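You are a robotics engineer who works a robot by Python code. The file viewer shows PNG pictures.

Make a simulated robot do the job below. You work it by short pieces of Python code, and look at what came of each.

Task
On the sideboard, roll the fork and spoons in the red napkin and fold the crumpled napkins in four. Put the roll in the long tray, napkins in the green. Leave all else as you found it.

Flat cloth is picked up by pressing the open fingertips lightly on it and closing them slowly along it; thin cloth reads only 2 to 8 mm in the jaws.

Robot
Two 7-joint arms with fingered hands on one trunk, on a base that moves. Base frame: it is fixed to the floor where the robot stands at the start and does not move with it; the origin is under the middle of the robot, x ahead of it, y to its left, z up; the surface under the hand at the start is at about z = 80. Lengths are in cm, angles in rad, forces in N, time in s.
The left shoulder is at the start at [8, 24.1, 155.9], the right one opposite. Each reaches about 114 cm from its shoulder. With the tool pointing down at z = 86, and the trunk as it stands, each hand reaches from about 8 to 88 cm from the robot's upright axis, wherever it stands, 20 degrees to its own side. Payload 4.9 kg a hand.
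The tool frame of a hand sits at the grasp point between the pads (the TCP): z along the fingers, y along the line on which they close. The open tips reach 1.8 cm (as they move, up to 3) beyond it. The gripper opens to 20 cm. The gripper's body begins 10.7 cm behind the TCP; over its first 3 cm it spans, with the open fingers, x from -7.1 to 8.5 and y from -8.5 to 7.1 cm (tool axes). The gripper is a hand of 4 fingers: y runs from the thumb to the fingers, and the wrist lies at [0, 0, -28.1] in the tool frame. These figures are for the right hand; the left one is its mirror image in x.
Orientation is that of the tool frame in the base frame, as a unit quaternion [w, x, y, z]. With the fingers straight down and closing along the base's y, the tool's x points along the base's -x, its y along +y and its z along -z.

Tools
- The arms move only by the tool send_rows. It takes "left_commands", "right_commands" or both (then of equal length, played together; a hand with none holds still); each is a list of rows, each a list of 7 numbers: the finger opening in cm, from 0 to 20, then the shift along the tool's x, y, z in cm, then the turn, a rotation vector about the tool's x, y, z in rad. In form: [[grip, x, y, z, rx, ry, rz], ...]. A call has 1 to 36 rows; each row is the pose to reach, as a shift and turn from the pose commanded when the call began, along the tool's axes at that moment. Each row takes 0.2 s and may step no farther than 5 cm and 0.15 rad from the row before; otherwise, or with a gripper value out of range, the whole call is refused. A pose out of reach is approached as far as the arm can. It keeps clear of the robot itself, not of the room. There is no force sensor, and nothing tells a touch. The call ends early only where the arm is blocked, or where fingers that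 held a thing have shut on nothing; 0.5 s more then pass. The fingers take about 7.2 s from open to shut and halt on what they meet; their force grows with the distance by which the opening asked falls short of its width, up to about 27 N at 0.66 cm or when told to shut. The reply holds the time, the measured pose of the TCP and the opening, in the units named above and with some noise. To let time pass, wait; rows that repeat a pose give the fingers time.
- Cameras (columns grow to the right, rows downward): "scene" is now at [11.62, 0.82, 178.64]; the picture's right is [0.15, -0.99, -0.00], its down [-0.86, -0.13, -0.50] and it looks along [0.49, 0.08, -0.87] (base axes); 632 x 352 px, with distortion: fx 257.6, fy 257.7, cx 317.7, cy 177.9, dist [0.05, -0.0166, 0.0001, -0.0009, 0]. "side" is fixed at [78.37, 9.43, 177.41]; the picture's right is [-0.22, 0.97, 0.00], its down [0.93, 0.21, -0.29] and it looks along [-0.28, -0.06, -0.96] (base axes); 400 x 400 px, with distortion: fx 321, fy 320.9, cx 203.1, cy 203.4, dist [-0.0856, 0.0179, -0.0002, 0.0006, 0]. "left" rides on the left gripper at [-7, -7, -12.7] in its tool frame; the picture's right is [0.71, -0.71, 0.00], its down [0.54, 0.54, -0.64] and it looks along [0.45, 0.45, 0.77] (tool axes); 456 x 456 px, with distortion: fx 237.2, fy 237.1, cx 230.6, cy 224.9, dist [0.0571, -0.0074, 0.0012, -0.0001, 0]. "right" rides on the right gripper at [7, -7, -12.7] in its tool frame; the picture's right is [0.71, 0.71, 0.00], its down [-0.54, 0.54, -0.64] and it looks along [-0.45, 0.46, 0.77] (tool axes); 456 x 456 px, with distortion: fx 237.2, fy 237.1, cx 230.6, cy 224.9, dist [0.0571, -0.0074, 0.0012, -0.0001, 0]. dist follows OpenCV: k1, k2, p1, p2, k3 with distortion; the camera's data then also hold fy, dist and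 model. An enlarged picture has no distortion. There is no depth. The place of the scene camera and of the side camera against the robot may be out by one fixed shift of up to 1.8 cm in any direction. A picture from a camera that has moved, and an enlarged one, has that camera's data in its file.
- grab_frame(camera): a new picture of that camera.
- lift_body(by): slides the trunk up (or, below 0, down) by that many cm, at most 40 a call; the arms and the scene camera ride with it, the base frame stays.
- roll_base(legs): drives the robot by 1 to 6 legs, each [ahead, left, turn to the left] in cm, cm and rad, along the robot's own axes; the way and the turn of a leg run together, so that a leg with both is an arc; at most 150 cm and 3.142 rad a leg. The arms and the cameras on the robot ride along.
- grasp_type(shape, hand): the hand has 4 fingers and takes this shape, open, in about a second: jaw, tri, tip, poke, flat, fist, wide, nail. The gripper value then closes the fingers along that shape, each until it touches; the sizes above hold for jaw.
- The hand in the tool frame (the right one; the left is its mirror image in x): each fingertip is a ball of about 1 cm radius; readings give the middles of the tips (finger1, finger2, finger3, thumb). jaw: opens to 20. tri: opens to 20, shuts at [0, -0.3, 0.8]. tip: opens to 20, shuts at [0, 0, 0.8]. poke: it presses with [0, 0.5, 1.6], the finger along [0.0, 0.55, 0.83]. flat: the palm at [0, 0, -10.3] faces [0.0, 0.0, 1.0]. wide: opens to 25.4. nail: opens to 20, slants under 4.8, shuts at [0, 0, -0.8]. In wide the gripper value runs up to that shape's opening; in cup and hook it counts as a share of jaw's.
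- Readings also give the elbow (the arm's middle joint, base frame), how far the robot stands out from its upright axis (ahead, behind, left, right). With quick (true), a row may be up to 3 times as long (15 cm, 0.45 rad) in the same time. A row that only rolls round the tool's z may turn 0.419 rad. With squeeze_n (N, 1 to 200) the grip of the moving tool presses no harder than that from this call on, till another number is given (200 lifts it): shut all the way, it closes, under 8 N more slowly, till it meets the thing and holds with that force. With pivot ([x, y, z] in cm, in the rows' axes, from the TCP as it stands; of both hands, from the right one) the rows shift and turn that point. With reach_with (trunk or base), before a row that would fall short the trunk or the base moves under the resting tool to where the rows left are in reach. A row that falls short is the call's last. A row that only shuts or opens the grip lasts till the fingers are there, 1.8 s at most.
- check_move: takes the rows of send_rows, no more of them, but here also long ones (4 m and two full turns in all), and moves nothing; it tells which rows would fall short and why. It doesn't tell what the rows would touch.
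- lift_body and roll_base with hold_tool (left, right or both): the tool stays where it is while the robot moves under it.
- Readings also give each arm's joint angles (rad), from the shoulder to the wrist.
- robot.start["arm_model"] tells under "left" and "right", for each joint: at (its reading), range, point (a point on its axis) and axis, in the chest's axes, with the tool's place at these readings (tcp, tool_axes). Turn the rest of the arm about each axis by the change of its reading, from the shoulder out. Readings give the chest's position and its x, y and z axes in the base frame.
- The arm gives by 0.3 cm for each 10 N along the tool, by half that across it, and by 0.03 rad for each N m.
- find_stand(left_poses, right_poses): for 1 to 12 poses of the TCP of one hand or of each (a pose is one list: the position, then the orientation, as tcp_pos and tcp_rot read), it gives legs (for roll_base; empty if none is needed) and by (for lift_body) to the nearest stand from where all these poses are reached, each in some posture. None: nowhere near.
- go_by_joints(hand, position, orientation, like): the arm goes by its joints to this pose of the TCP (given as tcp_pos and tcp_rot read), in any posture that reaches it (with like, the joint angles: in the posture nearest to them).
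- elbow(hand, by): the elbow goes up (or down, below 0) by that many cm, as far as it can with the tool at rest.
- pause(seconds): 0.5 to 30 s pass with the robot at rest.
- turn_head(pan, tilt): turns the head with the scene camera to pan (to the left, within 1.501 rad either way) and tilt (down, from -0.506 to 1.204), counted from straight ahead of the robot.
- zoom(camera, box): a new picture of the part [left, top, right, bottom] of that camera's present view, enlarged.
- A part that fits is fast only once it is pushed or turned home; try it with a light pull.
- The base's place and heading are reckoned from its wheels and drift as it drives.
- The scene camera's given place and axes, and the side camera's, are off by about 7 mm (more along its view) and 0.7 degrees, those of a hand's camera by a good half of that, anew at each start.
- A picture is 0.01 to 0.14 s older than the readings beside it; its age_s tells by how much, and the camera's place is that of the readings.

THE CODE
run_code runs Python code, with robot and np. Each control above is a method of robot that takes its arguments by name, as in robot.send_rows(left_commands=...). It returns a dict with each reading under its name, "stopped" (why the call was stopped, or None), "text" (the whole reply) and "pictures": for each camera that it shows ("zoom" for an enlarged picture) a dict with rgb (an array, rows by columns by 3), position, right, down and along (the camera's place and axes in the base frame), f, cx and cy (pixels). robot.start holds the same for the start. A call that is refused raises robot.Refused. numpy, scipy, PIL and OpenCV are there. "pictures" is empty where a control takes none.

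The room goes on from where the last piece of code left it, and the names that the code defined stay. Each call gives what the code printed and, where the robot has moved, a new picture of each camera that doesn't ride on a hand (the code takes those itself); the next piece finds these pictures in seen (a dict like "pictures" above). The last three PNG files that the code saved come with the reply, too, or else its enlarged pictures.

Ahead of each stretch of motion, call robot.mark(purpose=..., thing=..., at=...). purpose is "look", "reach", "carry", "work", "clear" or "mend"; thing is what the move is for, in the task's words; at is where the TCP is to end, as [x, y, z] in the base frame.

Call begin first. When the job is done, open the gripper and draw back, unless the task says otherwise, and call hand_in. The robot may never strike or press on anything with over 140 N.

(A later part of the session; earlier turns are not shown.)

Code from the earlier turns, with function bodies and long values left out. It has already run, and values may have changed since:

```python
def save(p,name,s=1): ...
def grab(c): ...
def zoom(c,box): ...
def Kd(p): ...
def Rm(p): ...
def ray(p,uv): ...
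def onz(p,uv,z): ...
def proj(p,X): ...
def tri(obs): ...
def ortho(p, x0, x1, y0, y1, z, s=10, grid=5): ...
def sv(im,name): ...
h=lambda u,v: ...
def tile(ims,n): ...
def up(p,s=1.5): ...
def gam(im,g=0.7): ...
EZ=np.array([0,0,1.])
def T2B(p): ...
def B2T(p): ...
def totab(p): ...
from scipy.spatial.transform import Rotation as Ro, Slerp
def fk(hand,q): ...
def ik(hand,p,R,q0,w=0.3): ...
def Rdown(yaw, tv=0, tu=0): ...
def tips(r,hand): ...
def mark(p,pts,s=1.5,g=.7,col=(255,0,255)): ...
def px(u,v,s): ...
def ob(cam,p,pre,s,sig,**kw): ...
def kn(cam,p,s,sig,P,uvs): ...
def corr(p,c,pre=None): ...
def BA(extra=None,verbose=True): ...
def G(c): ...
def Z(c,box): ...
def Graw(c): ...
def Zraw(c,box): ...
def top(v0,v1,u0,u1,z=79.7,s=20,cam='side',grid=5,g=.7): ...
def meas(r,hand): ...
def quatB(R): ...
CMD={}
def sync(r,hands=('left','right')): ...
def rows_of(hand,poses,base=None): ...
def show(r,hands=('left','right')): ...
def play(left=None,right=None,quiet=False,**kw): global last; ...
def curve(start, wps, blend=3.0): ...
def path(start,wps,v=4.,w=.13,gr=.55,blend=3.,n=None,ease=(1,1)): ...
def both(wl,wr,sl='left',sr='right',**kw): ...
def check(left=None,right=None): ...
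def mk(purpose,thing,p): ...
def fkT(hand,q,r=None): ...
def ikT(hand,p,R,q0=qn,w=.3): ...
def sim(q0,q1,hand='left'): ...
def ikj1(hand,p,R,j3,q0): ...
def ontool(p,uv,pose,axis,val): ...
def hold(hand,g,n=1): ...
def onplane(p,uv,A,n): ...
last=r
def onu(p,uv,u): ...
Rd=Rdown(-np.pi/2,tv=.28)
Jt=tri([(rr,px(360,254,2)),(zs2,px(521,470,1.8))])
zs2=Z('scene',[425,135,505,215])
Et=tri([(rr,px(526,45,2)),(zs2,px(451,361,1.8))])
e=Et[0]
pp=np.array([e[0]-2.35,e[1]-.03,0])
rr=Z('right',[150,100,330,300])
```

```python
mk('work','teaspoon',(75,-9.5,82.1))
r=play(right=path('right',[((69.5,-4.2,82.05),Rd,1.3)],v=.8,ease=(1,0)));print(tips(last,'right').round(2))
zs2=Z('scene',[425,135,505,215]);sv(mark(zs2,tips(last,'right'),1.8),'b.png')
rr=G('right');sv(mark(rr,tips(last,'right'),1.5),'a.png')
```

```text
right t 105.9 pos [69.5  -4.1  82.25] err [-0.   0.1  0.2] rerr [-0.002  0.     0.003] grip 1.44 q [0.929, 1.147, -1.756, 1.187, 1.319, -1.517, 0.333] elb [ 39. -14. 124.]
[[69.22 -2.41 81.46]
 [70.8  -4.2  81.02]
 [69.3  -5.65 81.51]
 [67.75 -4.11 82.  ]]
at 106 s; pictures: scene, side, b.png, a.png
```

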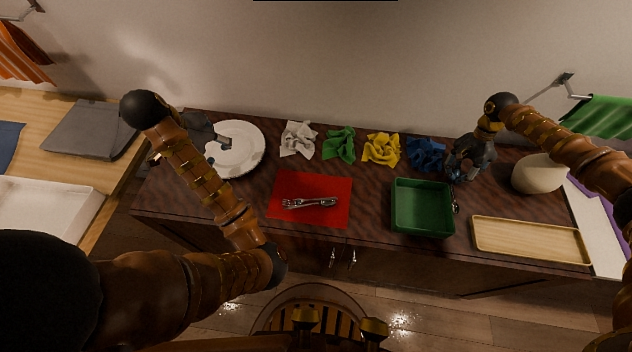

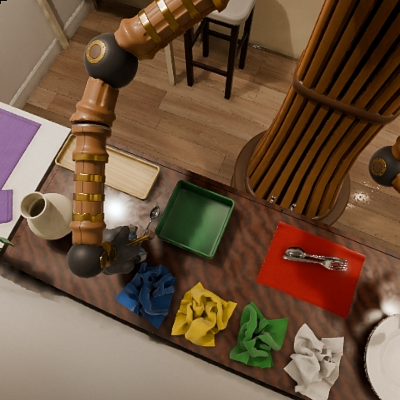

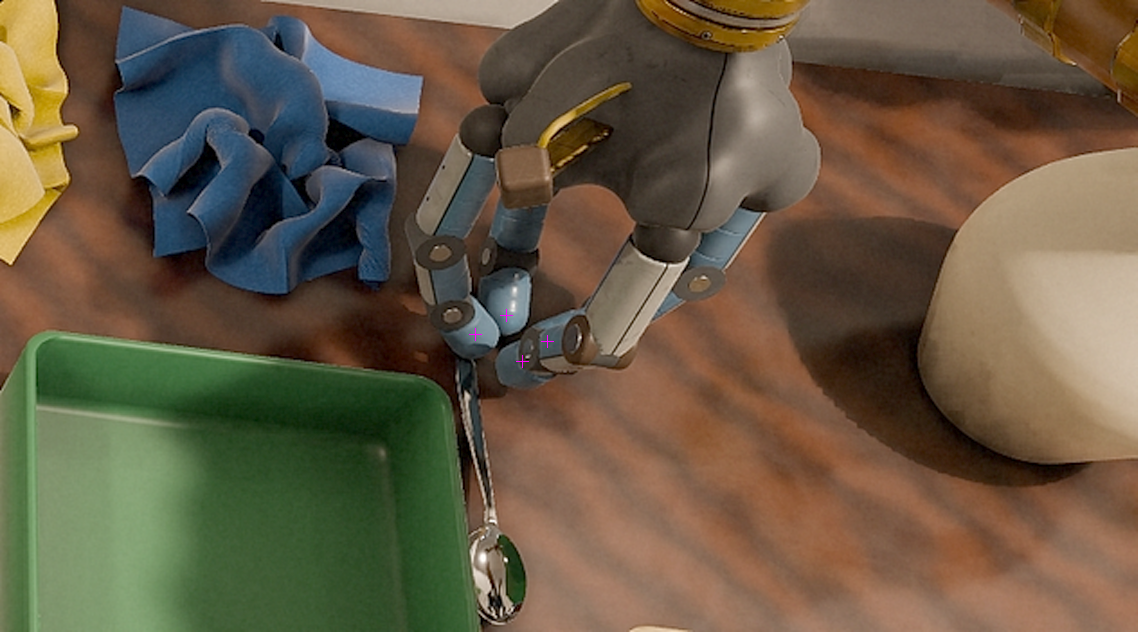

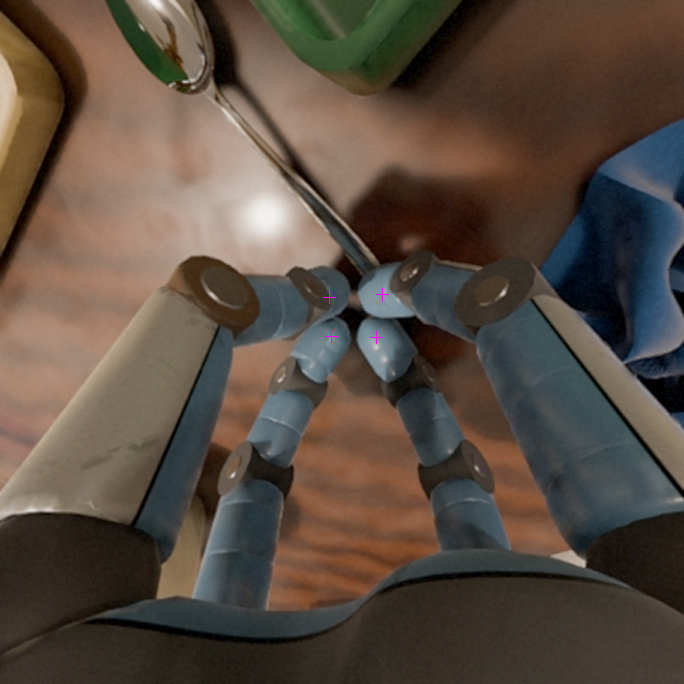

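```python
Jt=tri([(rr,px(207,92,1.5)),(zs2,px(490,525,1.8))]);H=onz(rr,px(345,240,1.5),80.65);H2=onz(zs2,px(467,400,1.8),80.6);print(Jt,H,H2)
d=((H+H2)/2-Jt[0])*[1,1,0];d/=np.linalg.norm(d);a0=np.arctan2(d[1],d[0]);BC=Jt[0]*[1,1,0]-2.4*d;print(a0,BC)
R0_=Rdown(-np.pi/2)
def tipat(a,rad=9.4): return BC+rad*np.array([np.cos(a),np.sin(a),0])
c0=tipat(a0+.2)+[0,-3.5,0];print(c0)
mk('mend','teaspoon',c0+[0,0,82])
r=play(right=path('right',[((69,-4.2,84.2),Rdown(-np.pi/2,tv=.2),2.4),(c0+[0,0,84],R0_,5),(c0+[0,0,82.05],R0_,5)],v=[1,1,.8],blend=1));print(tips(last,'right').round(2))
rr=G('right');sv(mark(rr,tips(last,'right'),2),'a.png')
```

```text
(array([59.37, -2.15, 81.31]), [0.11, 0.11]) [66.50748738 -2.27776888 80.65      ] [66.11823669 -2.07166703 80.6       ]
-0.0035601820703927475 [56.97001521 -2.14145558  0.        ]
[66.18923125 -3.80677426  0.        ]
right t 108.8 pos [66.2  -3.84 82.11] err [ 0.01 -0.03  0.06] rerr [ 0.002 -0.001  0.003] grip 5.07 q [1.215, 1.112, -1.847, 1.592, 1.089, -1.33, 0.497] elb [ 29. -19. 122.]
[[66.23 -0.25 81.33]
 [69.7  -3.81 81.25]
 [66.2  -7.34 81.31]
 [62.77 -3.86 81.32]]
at 109 s; pictures: scene, side, a.png
```

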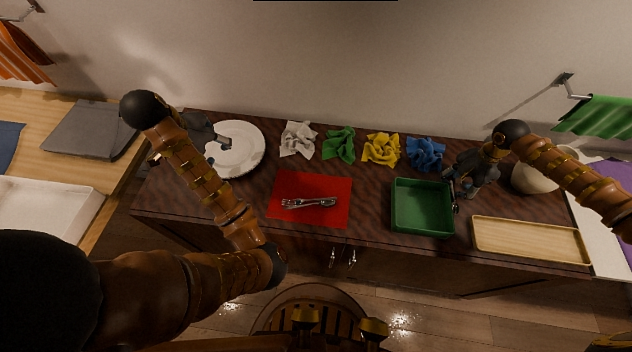

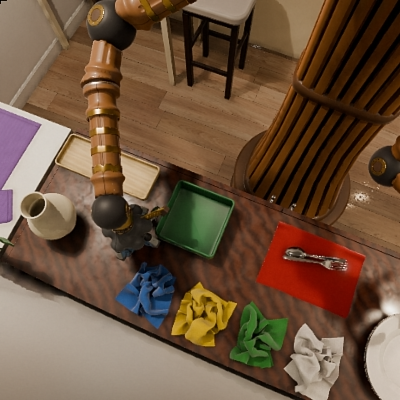

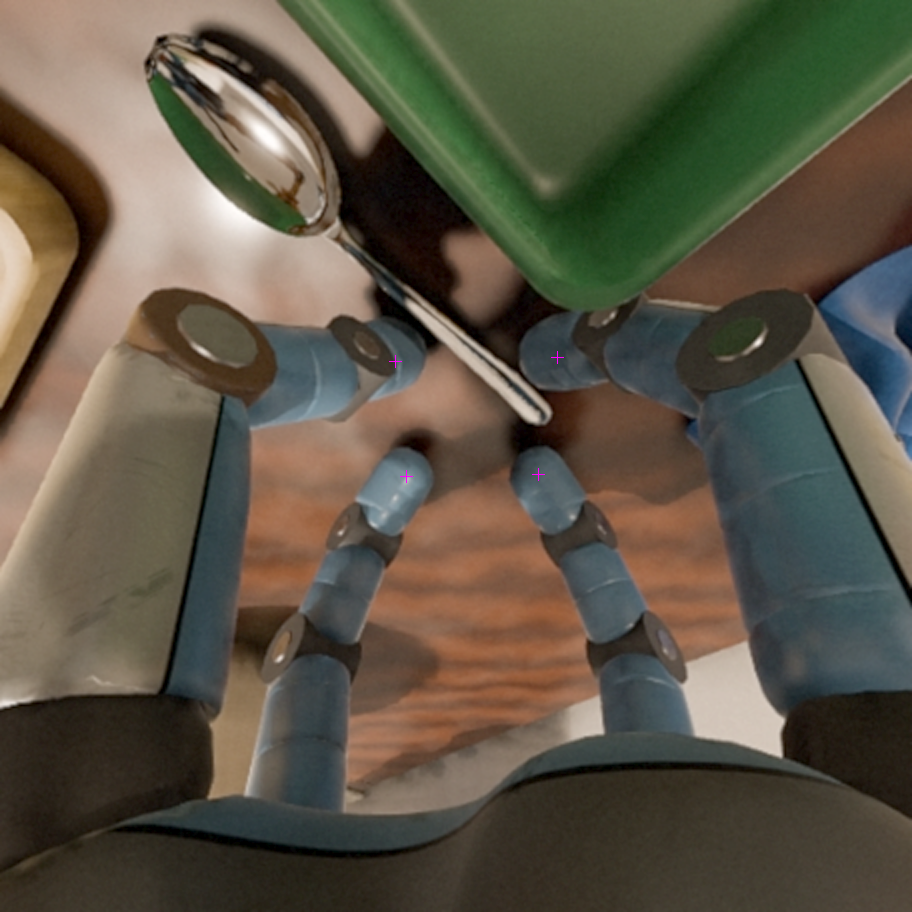

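```python
mk('work','teaspoon',tipat(-.72,8.4)+[0,-3.5,81.9])
w=[(tipat(a,rad)+[0,-3.5,81.9],R0_,5) for a,rad in[(.14,9.3),(-.1,8.9),(-.3,8.6),(-.5,8.4),(-.74,8.4)]]
r=play(right=path('right',w,v=1.1,blend=1));print(tips(last,'right').round(2))
rr=G('right');sv(mark(rr,tips(last,'right'),2),'a.png')
zs2=Z('scene',[435,160,505,225]);sv(mark(zs2,tips(last,'right'),1.8),'b.png')
```

```text
right t 111.2 pos [ 63.26 -11.3   81.97] err [0.09 0.   0.07] rerr [ 0.002 -0.001  0.003] grip 5.03 q [1.337, 1.136, -1.866, 1.578, 1.117, -1.302, 0.365] elb [ 25. -22. 123.]
[[ 63.29  -7.71  81.19]
 [ 66.76 -11.27  81.11]
 [ 63.26 -14.8   81.17]
 [ 59.83 -11.32  81.18]]
at 111 s; pictures: scene, side, a.png, b.png
```

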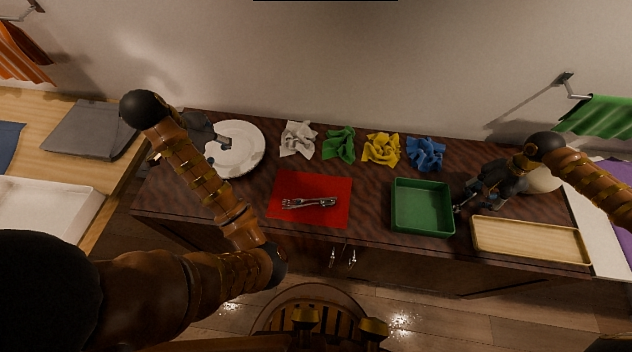

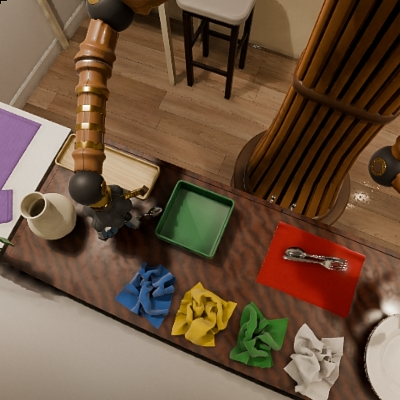

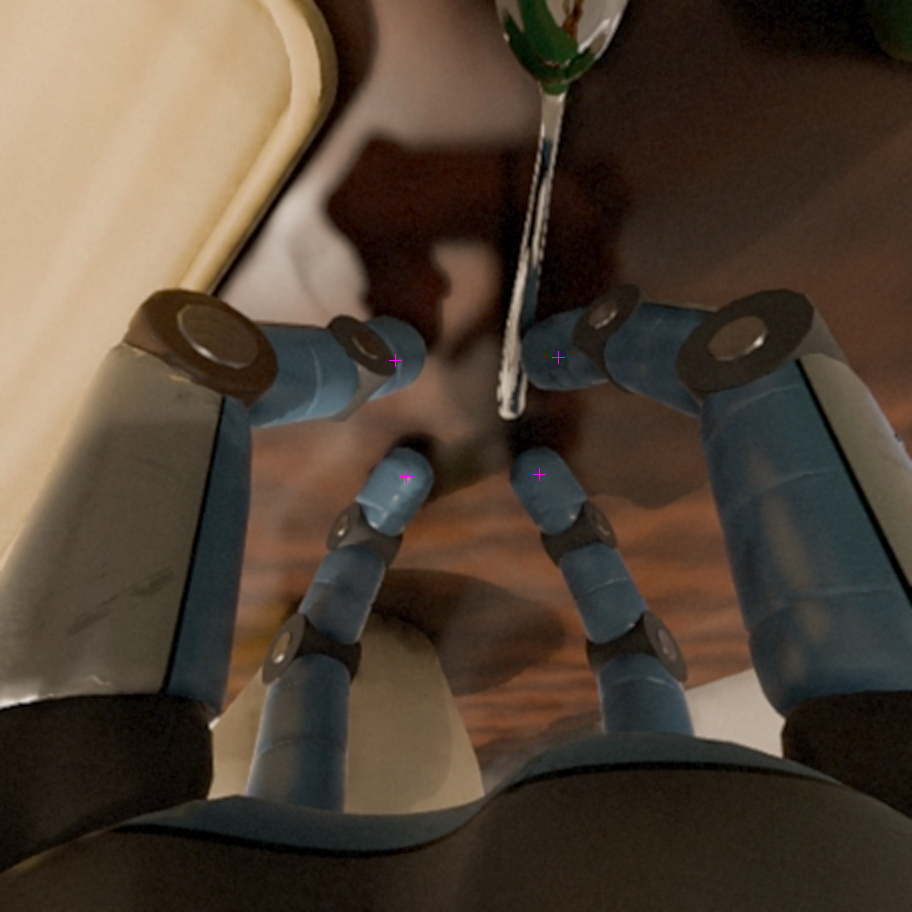

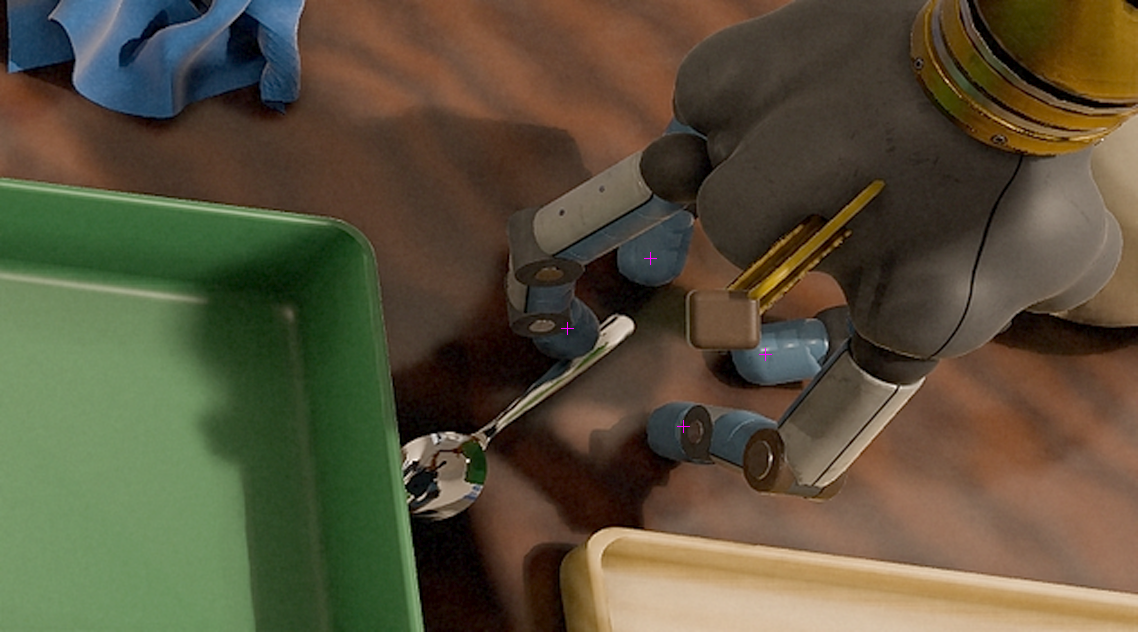

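```python
J=tri([(rr,px(553,96,2)),(zs2,px(484,437,1.8))]);E=tri([(rr,px(510,418,2)),(zs2,px(632,319,1.8))]);print(J,E)
A=J[0];d=(E[0]-A)*[1,1,0];d/=np.linalg.norm(d);ang=np.arctan2(d[1],d[0]);print(ang);nrm=np.cross(EZ,d)
for uv in [(497,426),(515,411),(545,387),(575,367)]:
    q=onplane(zs2,px(*uv,1.8),A,nrm);print(q.round(2),round((q-A)@d,2))
# tray rim
zt=Z('side',[150,170,250,270]);zu=Z('scene',[385,170,465,245])
sv(gam(up(zt,1.5)),'a.png');sv(gam(up(zu,1.5)),'b.png')
```

```text
(array([58.13, -3.93, 81.58]), [0.04, 0.04]) (array([ 64.35, -10.52,  80.61]), [0.0, 0.0])
-0.8142738197998062
[55.35 -0.99 87.9 ] -4.05
[55.2  -0.83 89.39] -4.27
[56.59 -2.3  88.73] -2.24
[ 66.63 -12.94  72.36] 12.38
at 111 s; pictures: a.png, b.png
```

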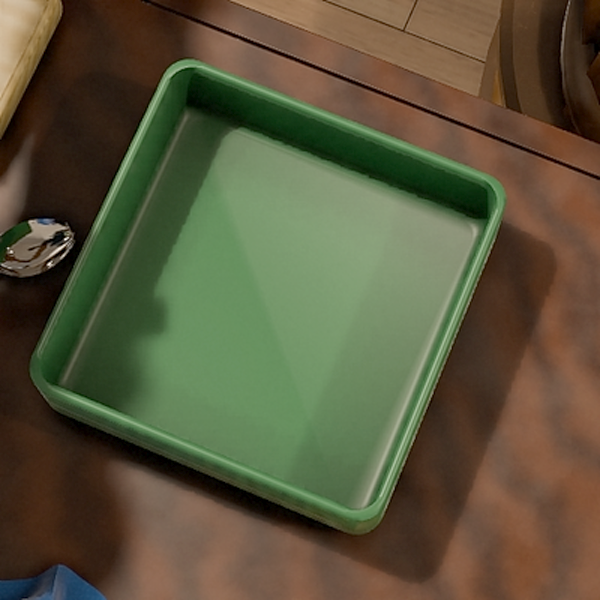

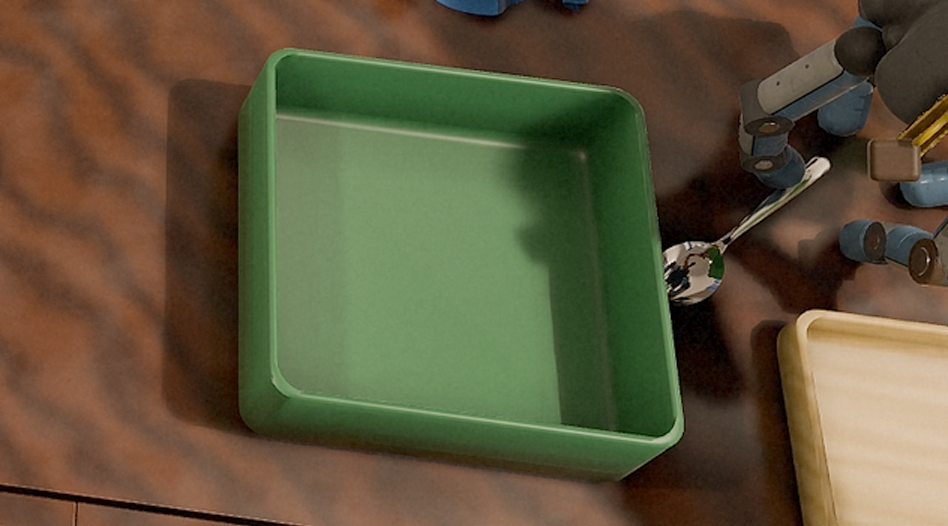

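```python
GT=[tri([(zu,px(*a,1.5)),(zt,px(*b,1.5))]) for a,b in[((280,53),(371,523)),((675,440),(178,66)),((278,388),(500,185)),((630,95),(37,378))]];print(GT)
BC=A*[1,1,0]-2.4*d;print(BC)
w=[(tipat(a,rad)+[0,-3.5,81.9],R0_,5) for a,rad in[(-.8,8.7),(-.93,8.7)]]
print(w[0][0],CMD['right'][0])
r=play(right=path('right',w,v=1.,blend=1));print(tips(last,'right').round(2))
rr=G('right');sv(mark(rr,tips(last,'right'),2),'a.png')
zs2=Z('scene',[435,160,505,225]);sv(mark(zs2,tips(last,'right'),1.8),'b.png')
zb=Z('side',[115,190,175,250]);sv(mark(zb,tips(last,'right'),2),'c.png')
```

```text
[(array([63.42, 19.31, 86.04]), [0.28, 0.28]), (array([45.93,  1.71, 85.84]), [0.02, 0.02]), (array([45.68, 19.23, 86.18]), [0.11, 0.11]), (array([63.34,  2.08, 86.21]), [0.03, 0.03])]
[56.48264799 -2.18465438  0.        ]
[ 62.54399636 -11.92565237  81.9       ] [ 63.1731511  -11.30547404  81.9       ]
right t 112.4 pos [ 61.71 -12.75  81.96] err [ 0.03 -0.09  0.06] rerr [ 0.002 -0.001  0.003] grip 5.11 q [1.379, 1.147, -1.887, 1.597, 1.119, -1.29, 0.347] elb [ 23. -23. 123.]
[[ 61.74  -9.16  81.18]
 [ 65.22 -12.72  81.1 ]
 [ 61.72 -16.25  81.16]
 [ 58.21 -12.76  81.09]]
at 112 s; pictures: scene, side, a.png, b.png, c.png
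```

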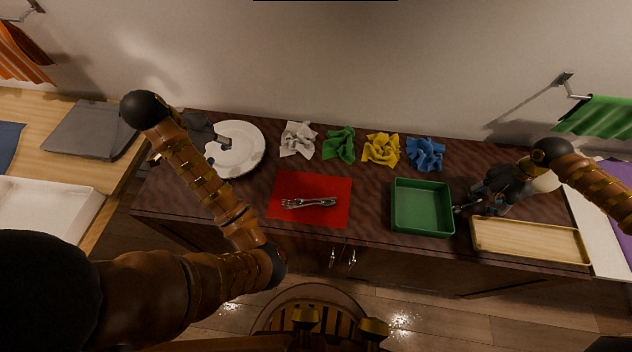

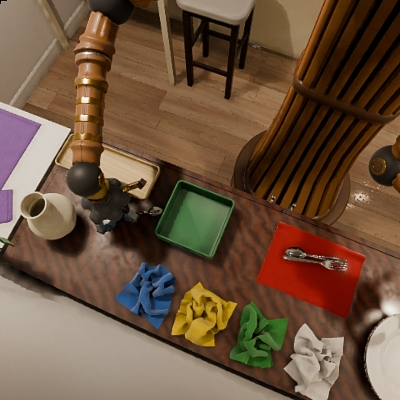

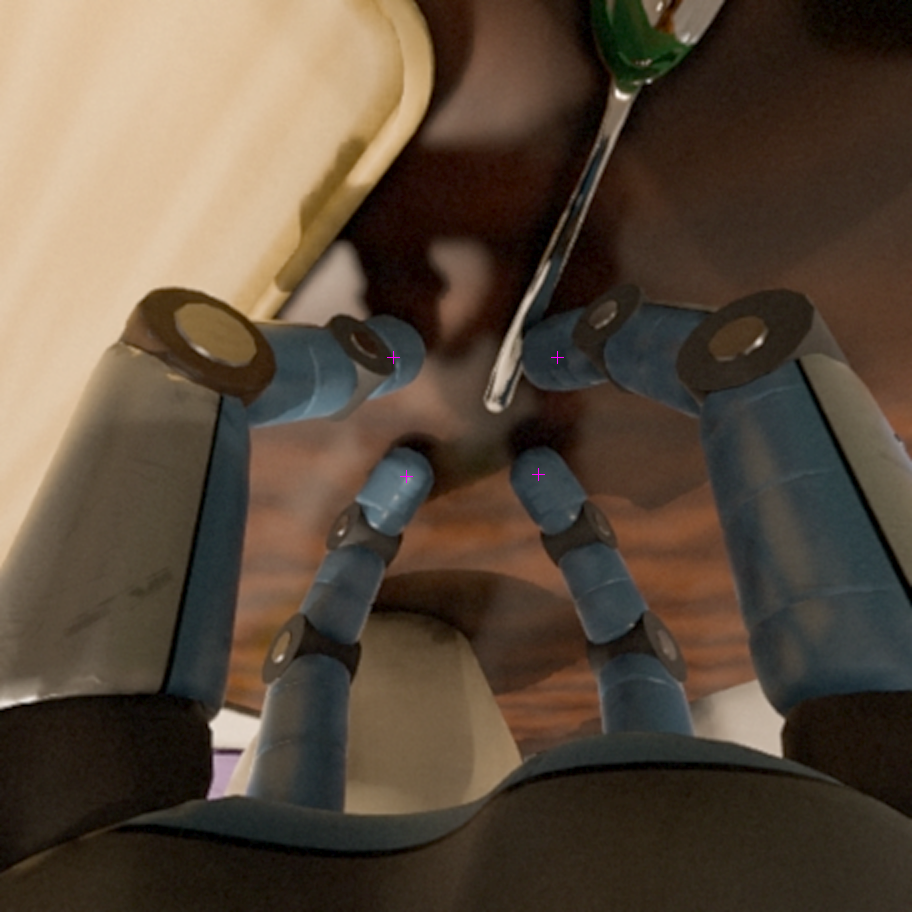

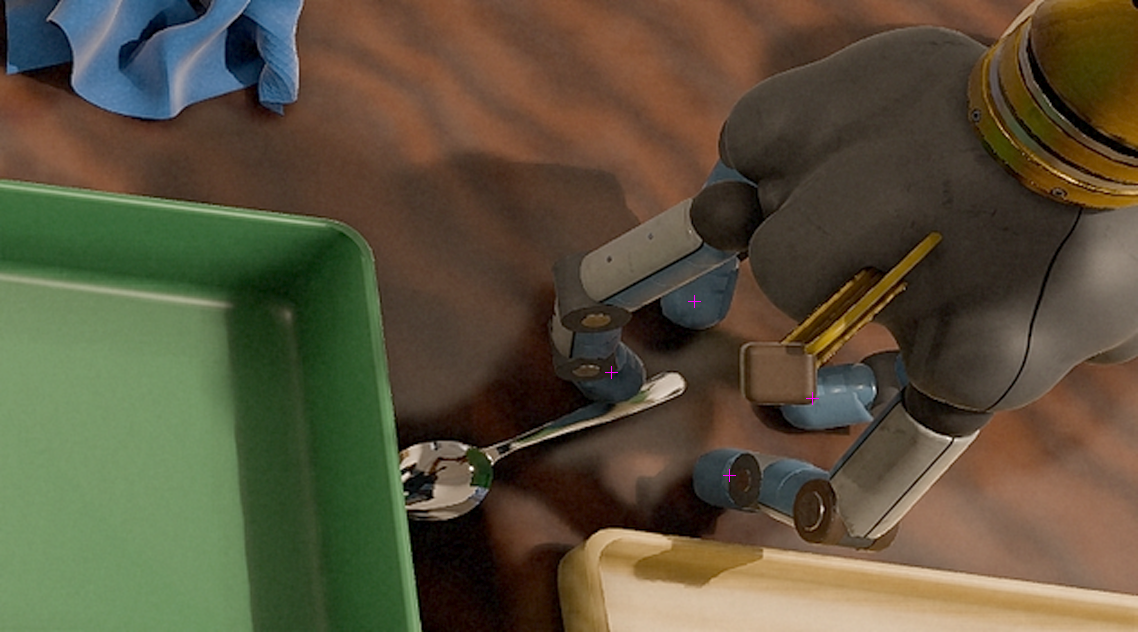

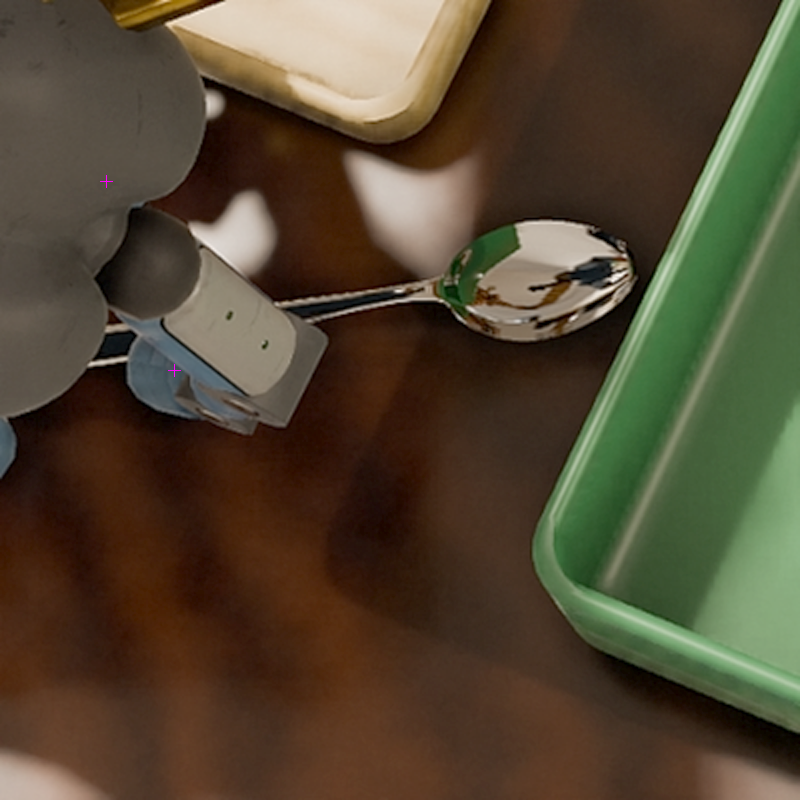

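```python
J=tri([(rr,px(624,93,2)),(zs2,px(494,453,1.8)),(zb,px(437,290,2))]);E=tri([(rr,px(494,411,2)),(zs2,px(684,379,1.8))]);print(J,E)
A=J[0];d=(E[0]-A)*[1,1,0];d/=np.linalg.norm(d);ang=np.arctan2(d[1],d[0]);print(ang);nrm=np.cross(EZ,d)
for uv in [(400,293),(360,298),(320,306),(285,312),(110,345)]:
    q=onplane(zb,px(*uv,2),A,nrm);print(q.round(2),round((q-A)@d,2))
def fingerpts(p,R,g):
    rt=1+g/2;prof=np.array([[rt,.8,1.0],[rt+2.45,-1.2,1.25],[5.7+.53*rt,-4.6,1.45],[5.4,-10.3,1.4]])
    s=np.linspace(0,3,25);pr=np.array([np.interp(s,range(4),prof[:,k]) for k in range(3)]).T
    return [(np.array(p)+R@np.array([a*q[0],b*q[0],q[1]]),q[2]) for a,b in[(1,0),(0,1),(-1,0),(0,-1)] for q in pr]
def boxd(x,lo,hi,r=1.4):
    q=np.maximum(np.maximum(np.array(lo[:2])+r-x[:2],x[:2]-np.array(hi[:2])+r),0);h=max(np.linalg.norm(q)-r,0)
    return np.hypot(h,max(x[2]-hi[2],0))
GREEN=([45.1,1.2,80],[63.9,20,86.1]);LONG=([42.6,-40,80],[54.9,-6.4,82.8])
def clear(p,R,g): 
    F=fingerpts(p,R,g);return [round(min(boxd(x,*B)-r for x,r in F),2) for B in(GREEN,LONG)]+[round(min(x[2]-r for x,r in F),2)]
for s_,lean in[(2.3,.1),(2.3,.17),(2.6,.17)]:
    Rg=Ro.from_rotvec(lean*np.cross(EZ,d)).as_matrix()@Rdown(-np.pi/4+ang)
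    c=A*[1,1,0]+d*s_+[0,0,81.3];p=c-Rg@[0,0,.8];print(s_,lean,p.round(2),clear(p,Rg,2.6),clear(p,Rg,1))
```

```text
(array([57.65, -4.3 , 81.47]), [0.05, 0.05, 0.05]) (array([ 62.28, -12.24,  80.42]), [0.01, 0.01])
-1.0428785077039306
[58.07 -5.01 81.49] 0.83
[58.54 -5.82 81.49] 1.76
[59.04 -6.68 81.25] 2.75
[59.46 -7.41 81.12] 3.6
[ 61.64 -11.15  80.22] 7.93
2.3 0.1 [58.85 -6.36 82.1 ] [np.float64(0.2), np.float64(0.21), np.float64(80.14)] [np.float64(0.53), np.float64(0.37), np.float64(80.19)]
2.3 0.17 [58.88 -6.4  82.09] [np.float64(0.63), np.float64(0.23), np.float64(80.02)] [np.float64(0.98), np.float64(0.41), np.float64(80.12)]
2.6 0.17 [59.03 -6.66 82.09] [np.float64(0.86), np.float64(0.1), np.float64(80.02)] [np.float64(1.2), np.float64(0.33), np.float64(80.12)]
at 112 s; pictures: none, as the robot has not moved
```

```python
Rg=Ro.from_rotvec(.16*np.cross(EZ,d)).as_matrix()@Rdown(-np.pi/4+ang)
c=A*[1,1,0]+d*2.25+[0,0,81.27];pg=c-Rg@[0,0,.8]
mk('reach','teaspoon',pg)
pa=path('right',[(pg+d*5+[0,0,.9],Ro.from_rotvec(.1*np.cross(EZ,d)).as_matrix()@Rdown(-np.pi/4+ang),3.6),(pg+[0,0,.5],Rg,2.6),(pg,Rg,2.5)],v=[1,1.3,.4],w=.1,blend=.6)
print([clear(*x) for x in pa][::2])
r=play(right=pa);print(tips(last,'right').round(2))
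za0=Z('right',[140,100,340,340])
r=play(right=hold('right',0,1),squeeze_n=3);print(r['right_fingertips'])
za=Z('right',[140,100,340,340])
sv(tile([mark(za0,tips(last,'right'),1.5),mark(za,tips(last,'right'),1.5)],2),'a.png')
```

```text
[[np.float64(4.77), np.float64(-0.27), np.float64(80.17)], [np.float64(4.34), np.float64(0.54), np.float64(80.68)], [np.float64(3.2), np.float64(0.59), np.float64(80.83)], [np.float64(1.45), np.float64(0.2), np.float64(80.6)], [np.float64(0.57), np.float64(0.28), np.float64(80.11)]]
right t 114.9 pos [58.9  -6.38 82.17] err [ 0.06 -0.03  0.11] rerr [-0.005 -0.007 -0.003] grip 2.54 q [1.4, 1.079, -1.852, 1.651, 1.197, -1.384, 0.607] elb [ 22. -21. 121.]
[[59.36 -4.19 81.59]
 [60.84 -6.79 81.15]
 [58.28 -8.44 81.15]
 [56.67 -5.67 81.52]]
right t 116.2 pos [58.9  -6.41 82.13] err [ 0.05 -0.06  0.07] rerr [-0.005 -0.007  0.   ] grip 0.94 q [1.4, 1.079, -1.852, 1.651, 1.197, -1.384, 0.606] elb [ 22. -21. 121.]
[[1.47, 0.1, 0.76], [0.09, 1.43, 0.78], [-1.41, -0.06, 0.71], [-0.02, -1.47, 0.76]]
at 116 s; pictures: scene, side, a.png
```

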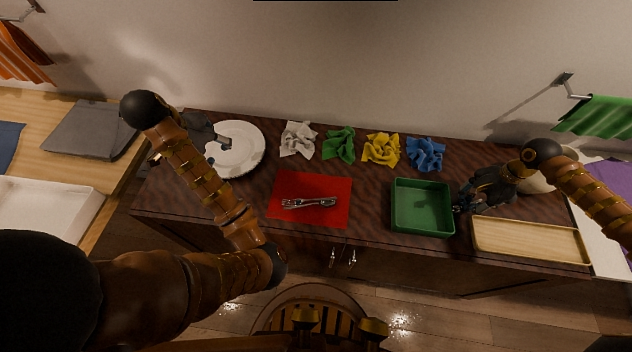

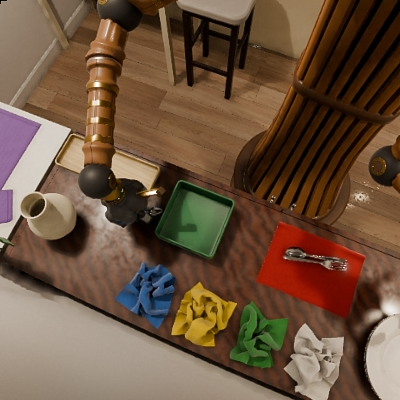

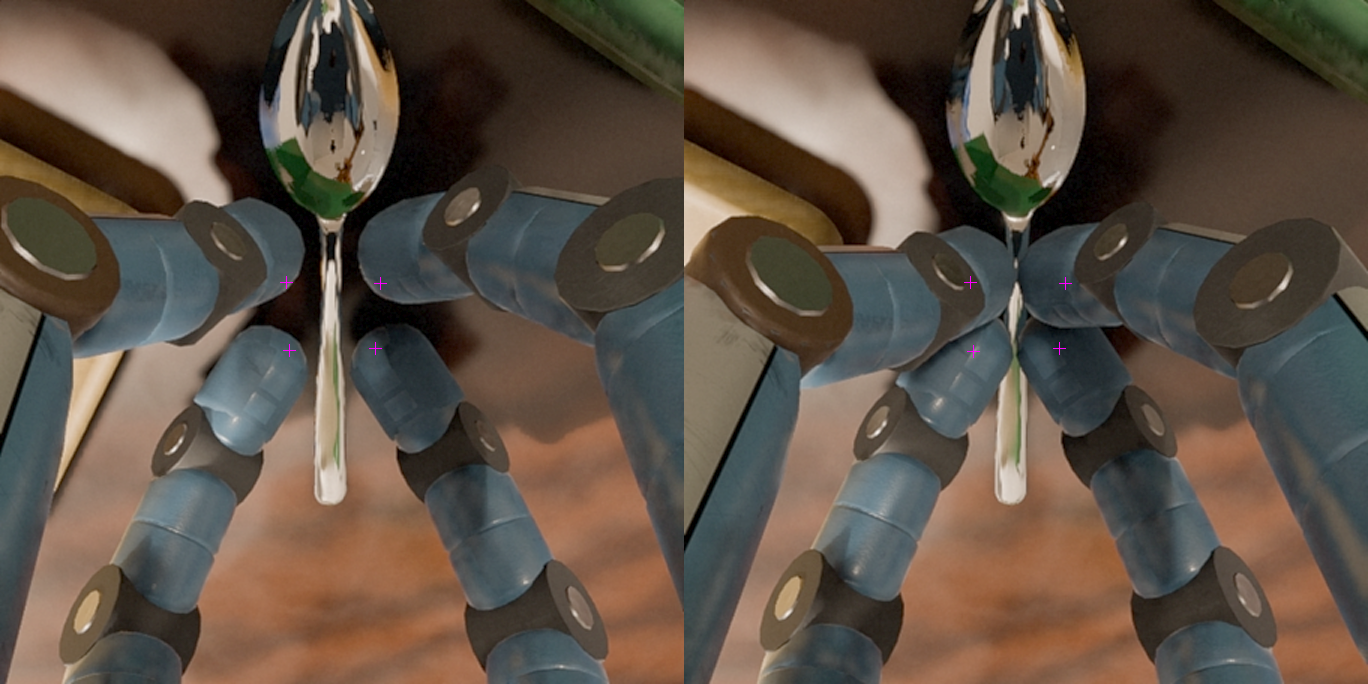

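```python
mk('carry','teaspoon',(51.5,50,84))
r=play(right=path('right',[(pg+d*1+[0,0,3],Rg,0)],v=.9));print(r['right_fingertips'])
za=Z('right',[140,100,340,340]);zs2=Z('scene',[435,160,505,225])
sv(mark(za,tips(last,'right'),1.5),'a.png');sv(mark(zs2,tips(last,'right'),1.8),'b.png')
zr=Z('scene',[265,175,355,235]);zq=Z('side',[265,225,360,295]);sv(tile([gam(up(zr,1.4)),gam(up(zq,1.5))],2),'c.png')
```

```text
right t 117.6 pos [59.38 -7.24 85.02] err [ 0.03 -0.02 -0.04] rerr [-0.005 -0.007 -0.003] grip 0.0 q [1.401, 1.114, -1.822, 1.674, 1.234, -1.412, 0.611] elb [ 22. -22. 122.]
STOPPED stopped in row 6 (right hand): the held thing left the tool; the commanded pose is now the measured one
time_s: 117.6
left_tcp_pos: [70.48, 69.25, 98.86]
left_tcp_rot: [0.032, 0.982, -0.007, 0.187]
left_grip_width: 6.08
left_shape: jaw
left_fingertips: [[-3.94, 0.0, 0.83], [0.03, 3.81, 0.78], [3.99, -0.01, 0.77], [0.03, -3.97, 0.8]]
left_joint angles: [-0.888, 0.36, 1.492, 2.302, -0.136, -2.012, -2.149]
left_elbow: [33.7, 49.6, 101.2]
right_tcp_pos: [57.32, -17.12, 85.02]
right_tcp_rot: [-0.074, 0.839, 0.539, 0.018]
right_grip_width: 0.0
right_shape: jaw
right_fingertips: [[1.2, -0.03, 0.94], [-0.09, 1.19, 1.09], [-1.19, -0.04, 0.99], [0.02, -0.98, 0.94]]
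right_joint angles: [1.401, 1.114, -1.822, 1.674, 1.234, -1.412, 0.611]
right_elbow: [18.3, -25.7, 122.3]
right joints allow a turn about the tool's z of: [2.793, -3.665]
trunk travel left (down, up): [-44.7, 39.3]
robot x, y, heading: [10.49, 38.91, -0.169]
stands out: [64.0, 30.0, 49.0, 71.0]
chest position: [10.76, 38.81, 142.89]
chest axes: [[0.9858, -0.1676, -0.0032], [0.1676, 0.9858, 0.0016], [0.0028, -0.0021, 1.0]]
head pan, tilt: [0.148, 1.045]
stopped in row 6 (right hand): the held thing left the tool; the commanded pose is now the measured one
Traceback (most recent call last):
  File "code65", line 3, in <module>
    r=play(right=path('right',[(pg+d*1+[0,0,3],Rg,0)],v=.9));print(r['right_fingertips'])
  File "code13", line 31, in play
    show(r,seq.keys());print(r['text']);sync(r,seq.keys());raise RuntimeError('stopped: %s'%r['stopped'])
                                                           ^^^^^^^^^^^^^^^^^^^^^^^^^^^^^^^^^^^^^^^^^^^^^^
RuntimeError: stopped: stopped in row 6 (right hand): the held thing left the tool; the commanded pose is now the measured one
at 118 s; pictures: scene, side
```

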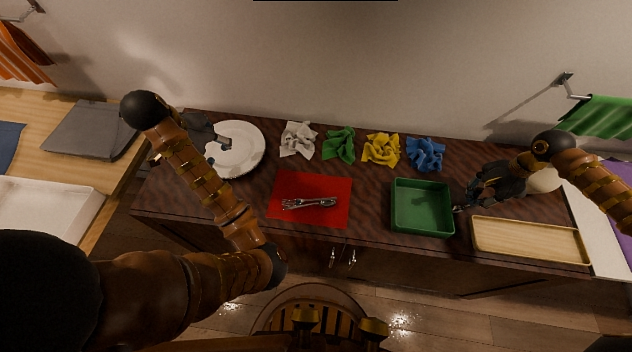

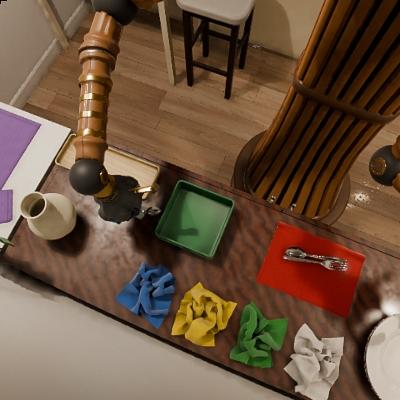

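```python
za=Z('right',[120,60,360,340]);zs2=Z('scene',[435,170,495,225]);zb=Z('side',[120,190,175,245])
sv(mark(za,tips(last,'right'),2),'a.png');sv(mark(zs2,tips(last,'right'),1.8),'b.png');sv(mark(zb,tips(last,'right'),2),'c.png')
```

```text
at 118 s; pictures: a.png, b.png, c.png
```

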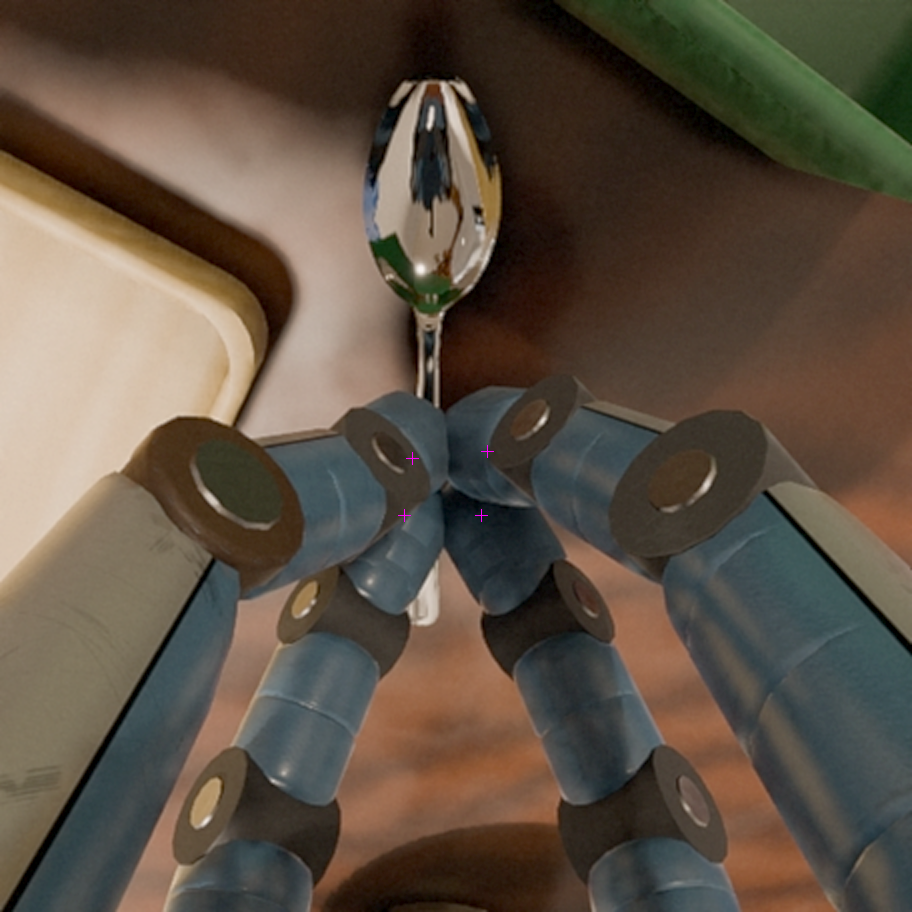

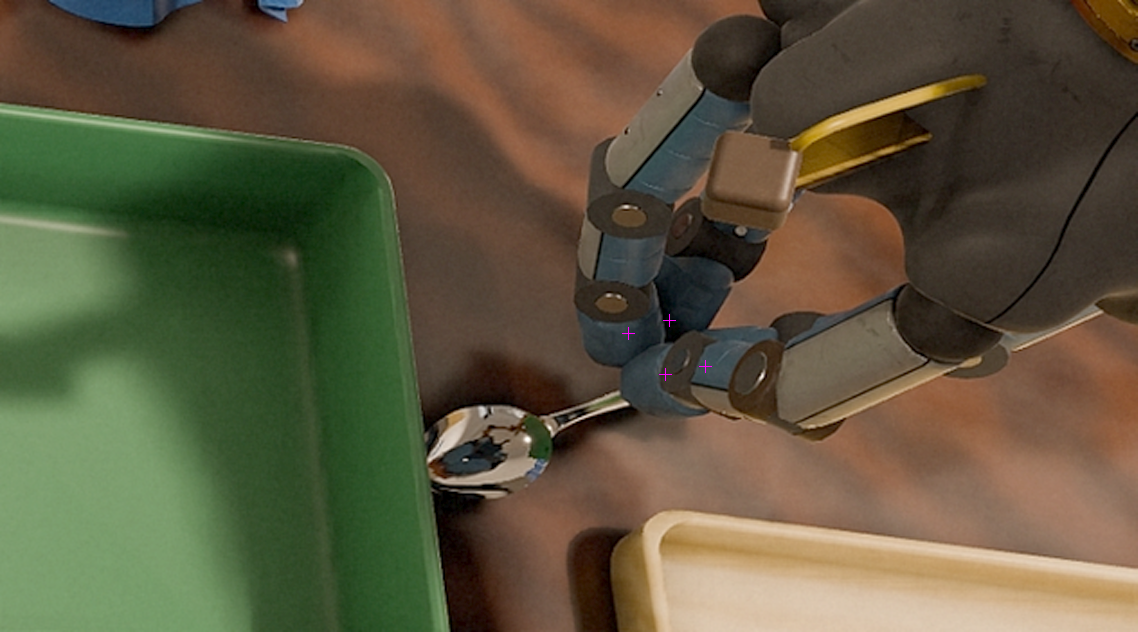

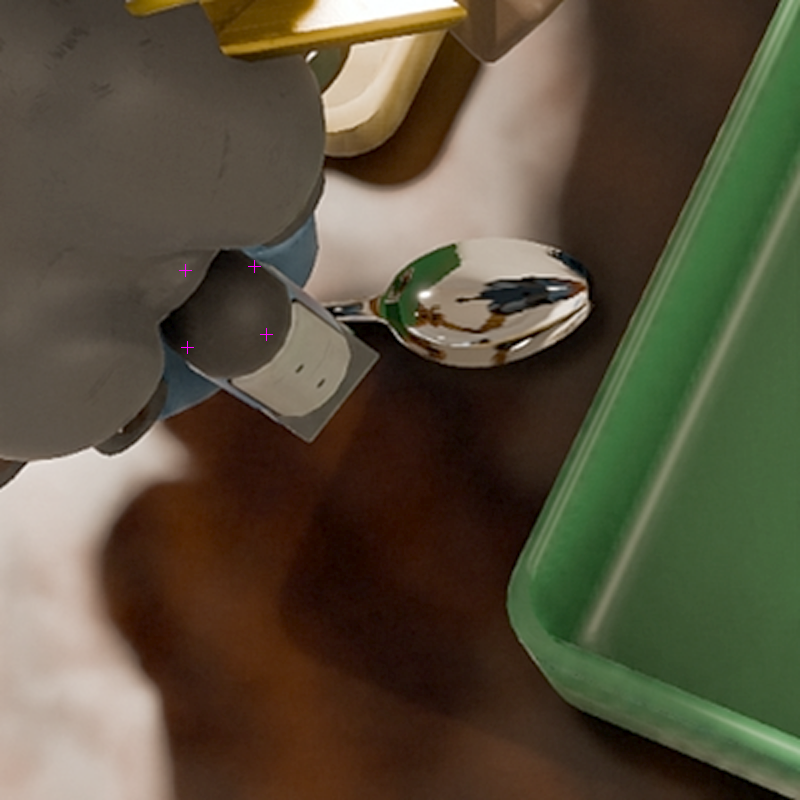

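```python
J2=tri([(za,px(428,314,2)),(zs2,px(548,424,1.8)),(zb,px(377,310,2))]);print(J2,(J2[0]-A)@d,(J2[0]-A)@nrm)
T2=tri([(za,px(432,80,2)),(zb,px(591,293,2))]);print('tip',T2)
print('rim R',tri([(za,px(502,185,2)),(zb,px(497,365,2))]),'rim L',tri([(za,px(364,185,2)),(zb,px(490,237,2))]))
```

```text
(array([57.69, -4.85, 81.28]), [0.07, 0.07, 0.04]) 0.4952712252567412 -0.2425003369743762
tip (array([55.47, -0.96, 80.69]), [0.01, 0.01])
rim R (array([57.72, -1.96, 81.02]), [0.11, 0.11]) rim L (array([55.23, -3.32, 81.17]), [0.07, 0.07])
at 118 s; pictures: none, as the robot has not moved
```

```python
A=J2[0];d=(A-T2[0])*[1,1,0];d/=np.linalg.norm(d);E=onz(za,px(424,626,2),80.3);d2=(E-A)*[1,1,0];d2/=np.linalg.norm(d2);print(d,d2);d=d2;ang=np.arctan2(d[1],d[0]);nrm=np.cross(EZ,d)
Rg=Ro.from_rotvec(.05*np.cross(EZ,d)).as_matrix()@Rdown(-np.pi/4+ang)
c=A*[1,1,0]+d*2.15+[0,0,81.05];pg=c-Rg@[0,0,.8];print(pg,clear(pg,Rg,2.2),clear(pg,Rg,1))
mk('mend','teaspoon',pg)
pa=path('right',[(pg+d*.3+[0,0,1.8],Rg,2.2),(pg,Rg,2.2)],v=.7,w=.08,blend=.3)
r=play(right=pa);print(tips(last,'right').round(2))
za0=Z('right',[140,100,340,340])
r=play(right=hold('right',0,1),squeeze_n=3);print(r['right_fingertips'],tips(last,'right').round(2))
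za=Z('right',[190,170,290,290])
sv(tile([mark(za0,tips(last,'right'),1.5),mark(za,tips(last,'right'),1.5,.5)],2),'a.png')
```

```text
[ 0.49565797 -0.8685178   0.        ] [ 0.48286099 -0.87569701 -0.        ]
[58.74745753 -6.76776187 81.84900021] [np.float64(0.28), np.float64(-0.15), np.float64(79.98)] [np.float64(0.57), np.float64(-0.04), np.float64(80.0)]
right t 119.9 pos [58.83 -6.78 82.01] err [ 0.08 -0.01  0.16] rerr [ 0.001  0.    -0.003] grip 2.18 q [1.417, 1.082, -1.888, 1.717, 1.079, -1.367, 0.71] elb [ 21. -22. 121.]
[[59.43 -4.73 81.31]
 [60.72 -7.3  81.1 ]
 [58.21 -8.68 81.11]
 [56.88 -6.19 81.31]]
right t 121.1 pos [58.7  -6.78 81.94] err [-0.05 -0.02  0.09] rerr [ 0.001  0.    -0.003] grip 1.09 q [1.421, 1.082, -1.89, 1.719, 1.079, -1.367, 0.71] elb [ 21. -22. 121.]
[[1.49, 0.14, 0.8], [0.11, 1.49, 0.72], [-1.53, -0.04, 0.75], [0.07, -1.48, 0.75]] [[59.23 -5.36 81.19]
 [60.14 -7.06 81.17]
 [58.21 -8.21 81.14]
 [57.28 -6.27 81.25]]
at 121 s; pictures: scene, side, a.png
```

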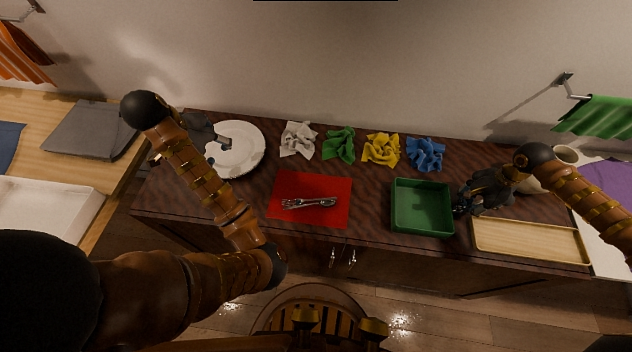

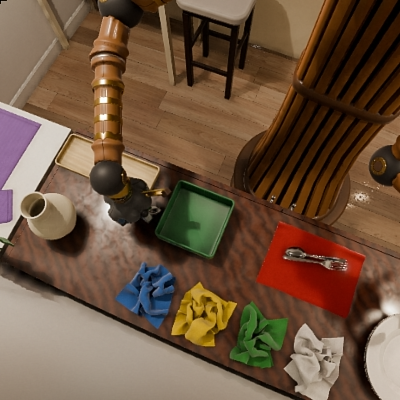

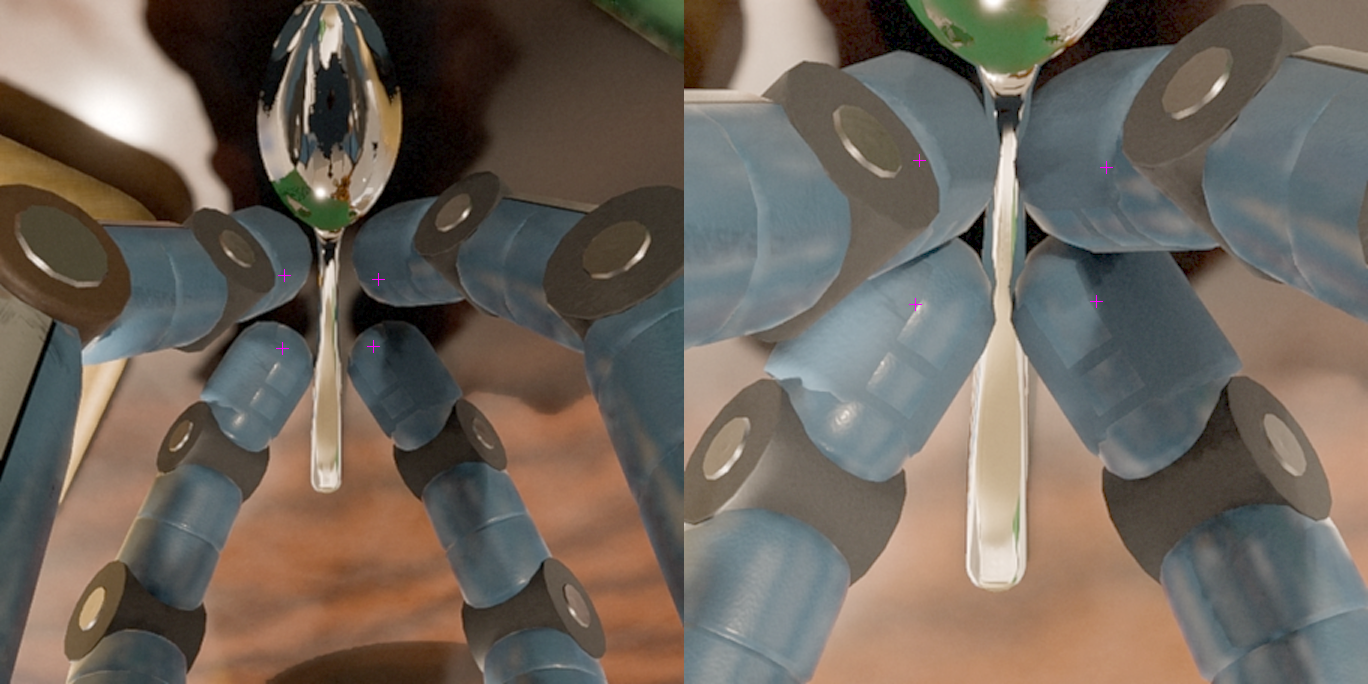

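```python
mk('carry','teaspoon',pg+d*5+[1.5,0,.6])
r=play(right=path('right',[(pg+d*1+[.3,0,.35],Rg,0),(pg+d*4.5+[2.5,0,.9],Rg,0)],v=1.2,blend=1));print(r['right_fingertips'])
za=Z('right',[140,100,340,340]);zz=Z('right',[190,170,290,290]);zs2=Z('scene',[445,160,505,215])
sv(tile([mark(za,tips(last,'right'),1.5),mark(zz,tips(last,'right'),1.5,.5)],2),'a.png');sv(mark(zs2,tips(last,'right'),1.8),'b.png')
```

```text
right t 123.2 pos [ 63.42 -10.7   82.72] err [ 0.    0.   -0.03] rerr [ 0.002  0.003 -0.003] grip 1.05 q [1.332, 1.107, -1.812, 1.55, 1.15, -1.354, 0.604] elb [ 25. -21. 122.]
[[1.49, 0.14, 0.8], [0.01, 1.44, 0.66], [-1.4, -0.03, 0.71], [0.07, -1.48, 0.75]]
at 123 s; pictures: scene, side, a.png, b.png
```

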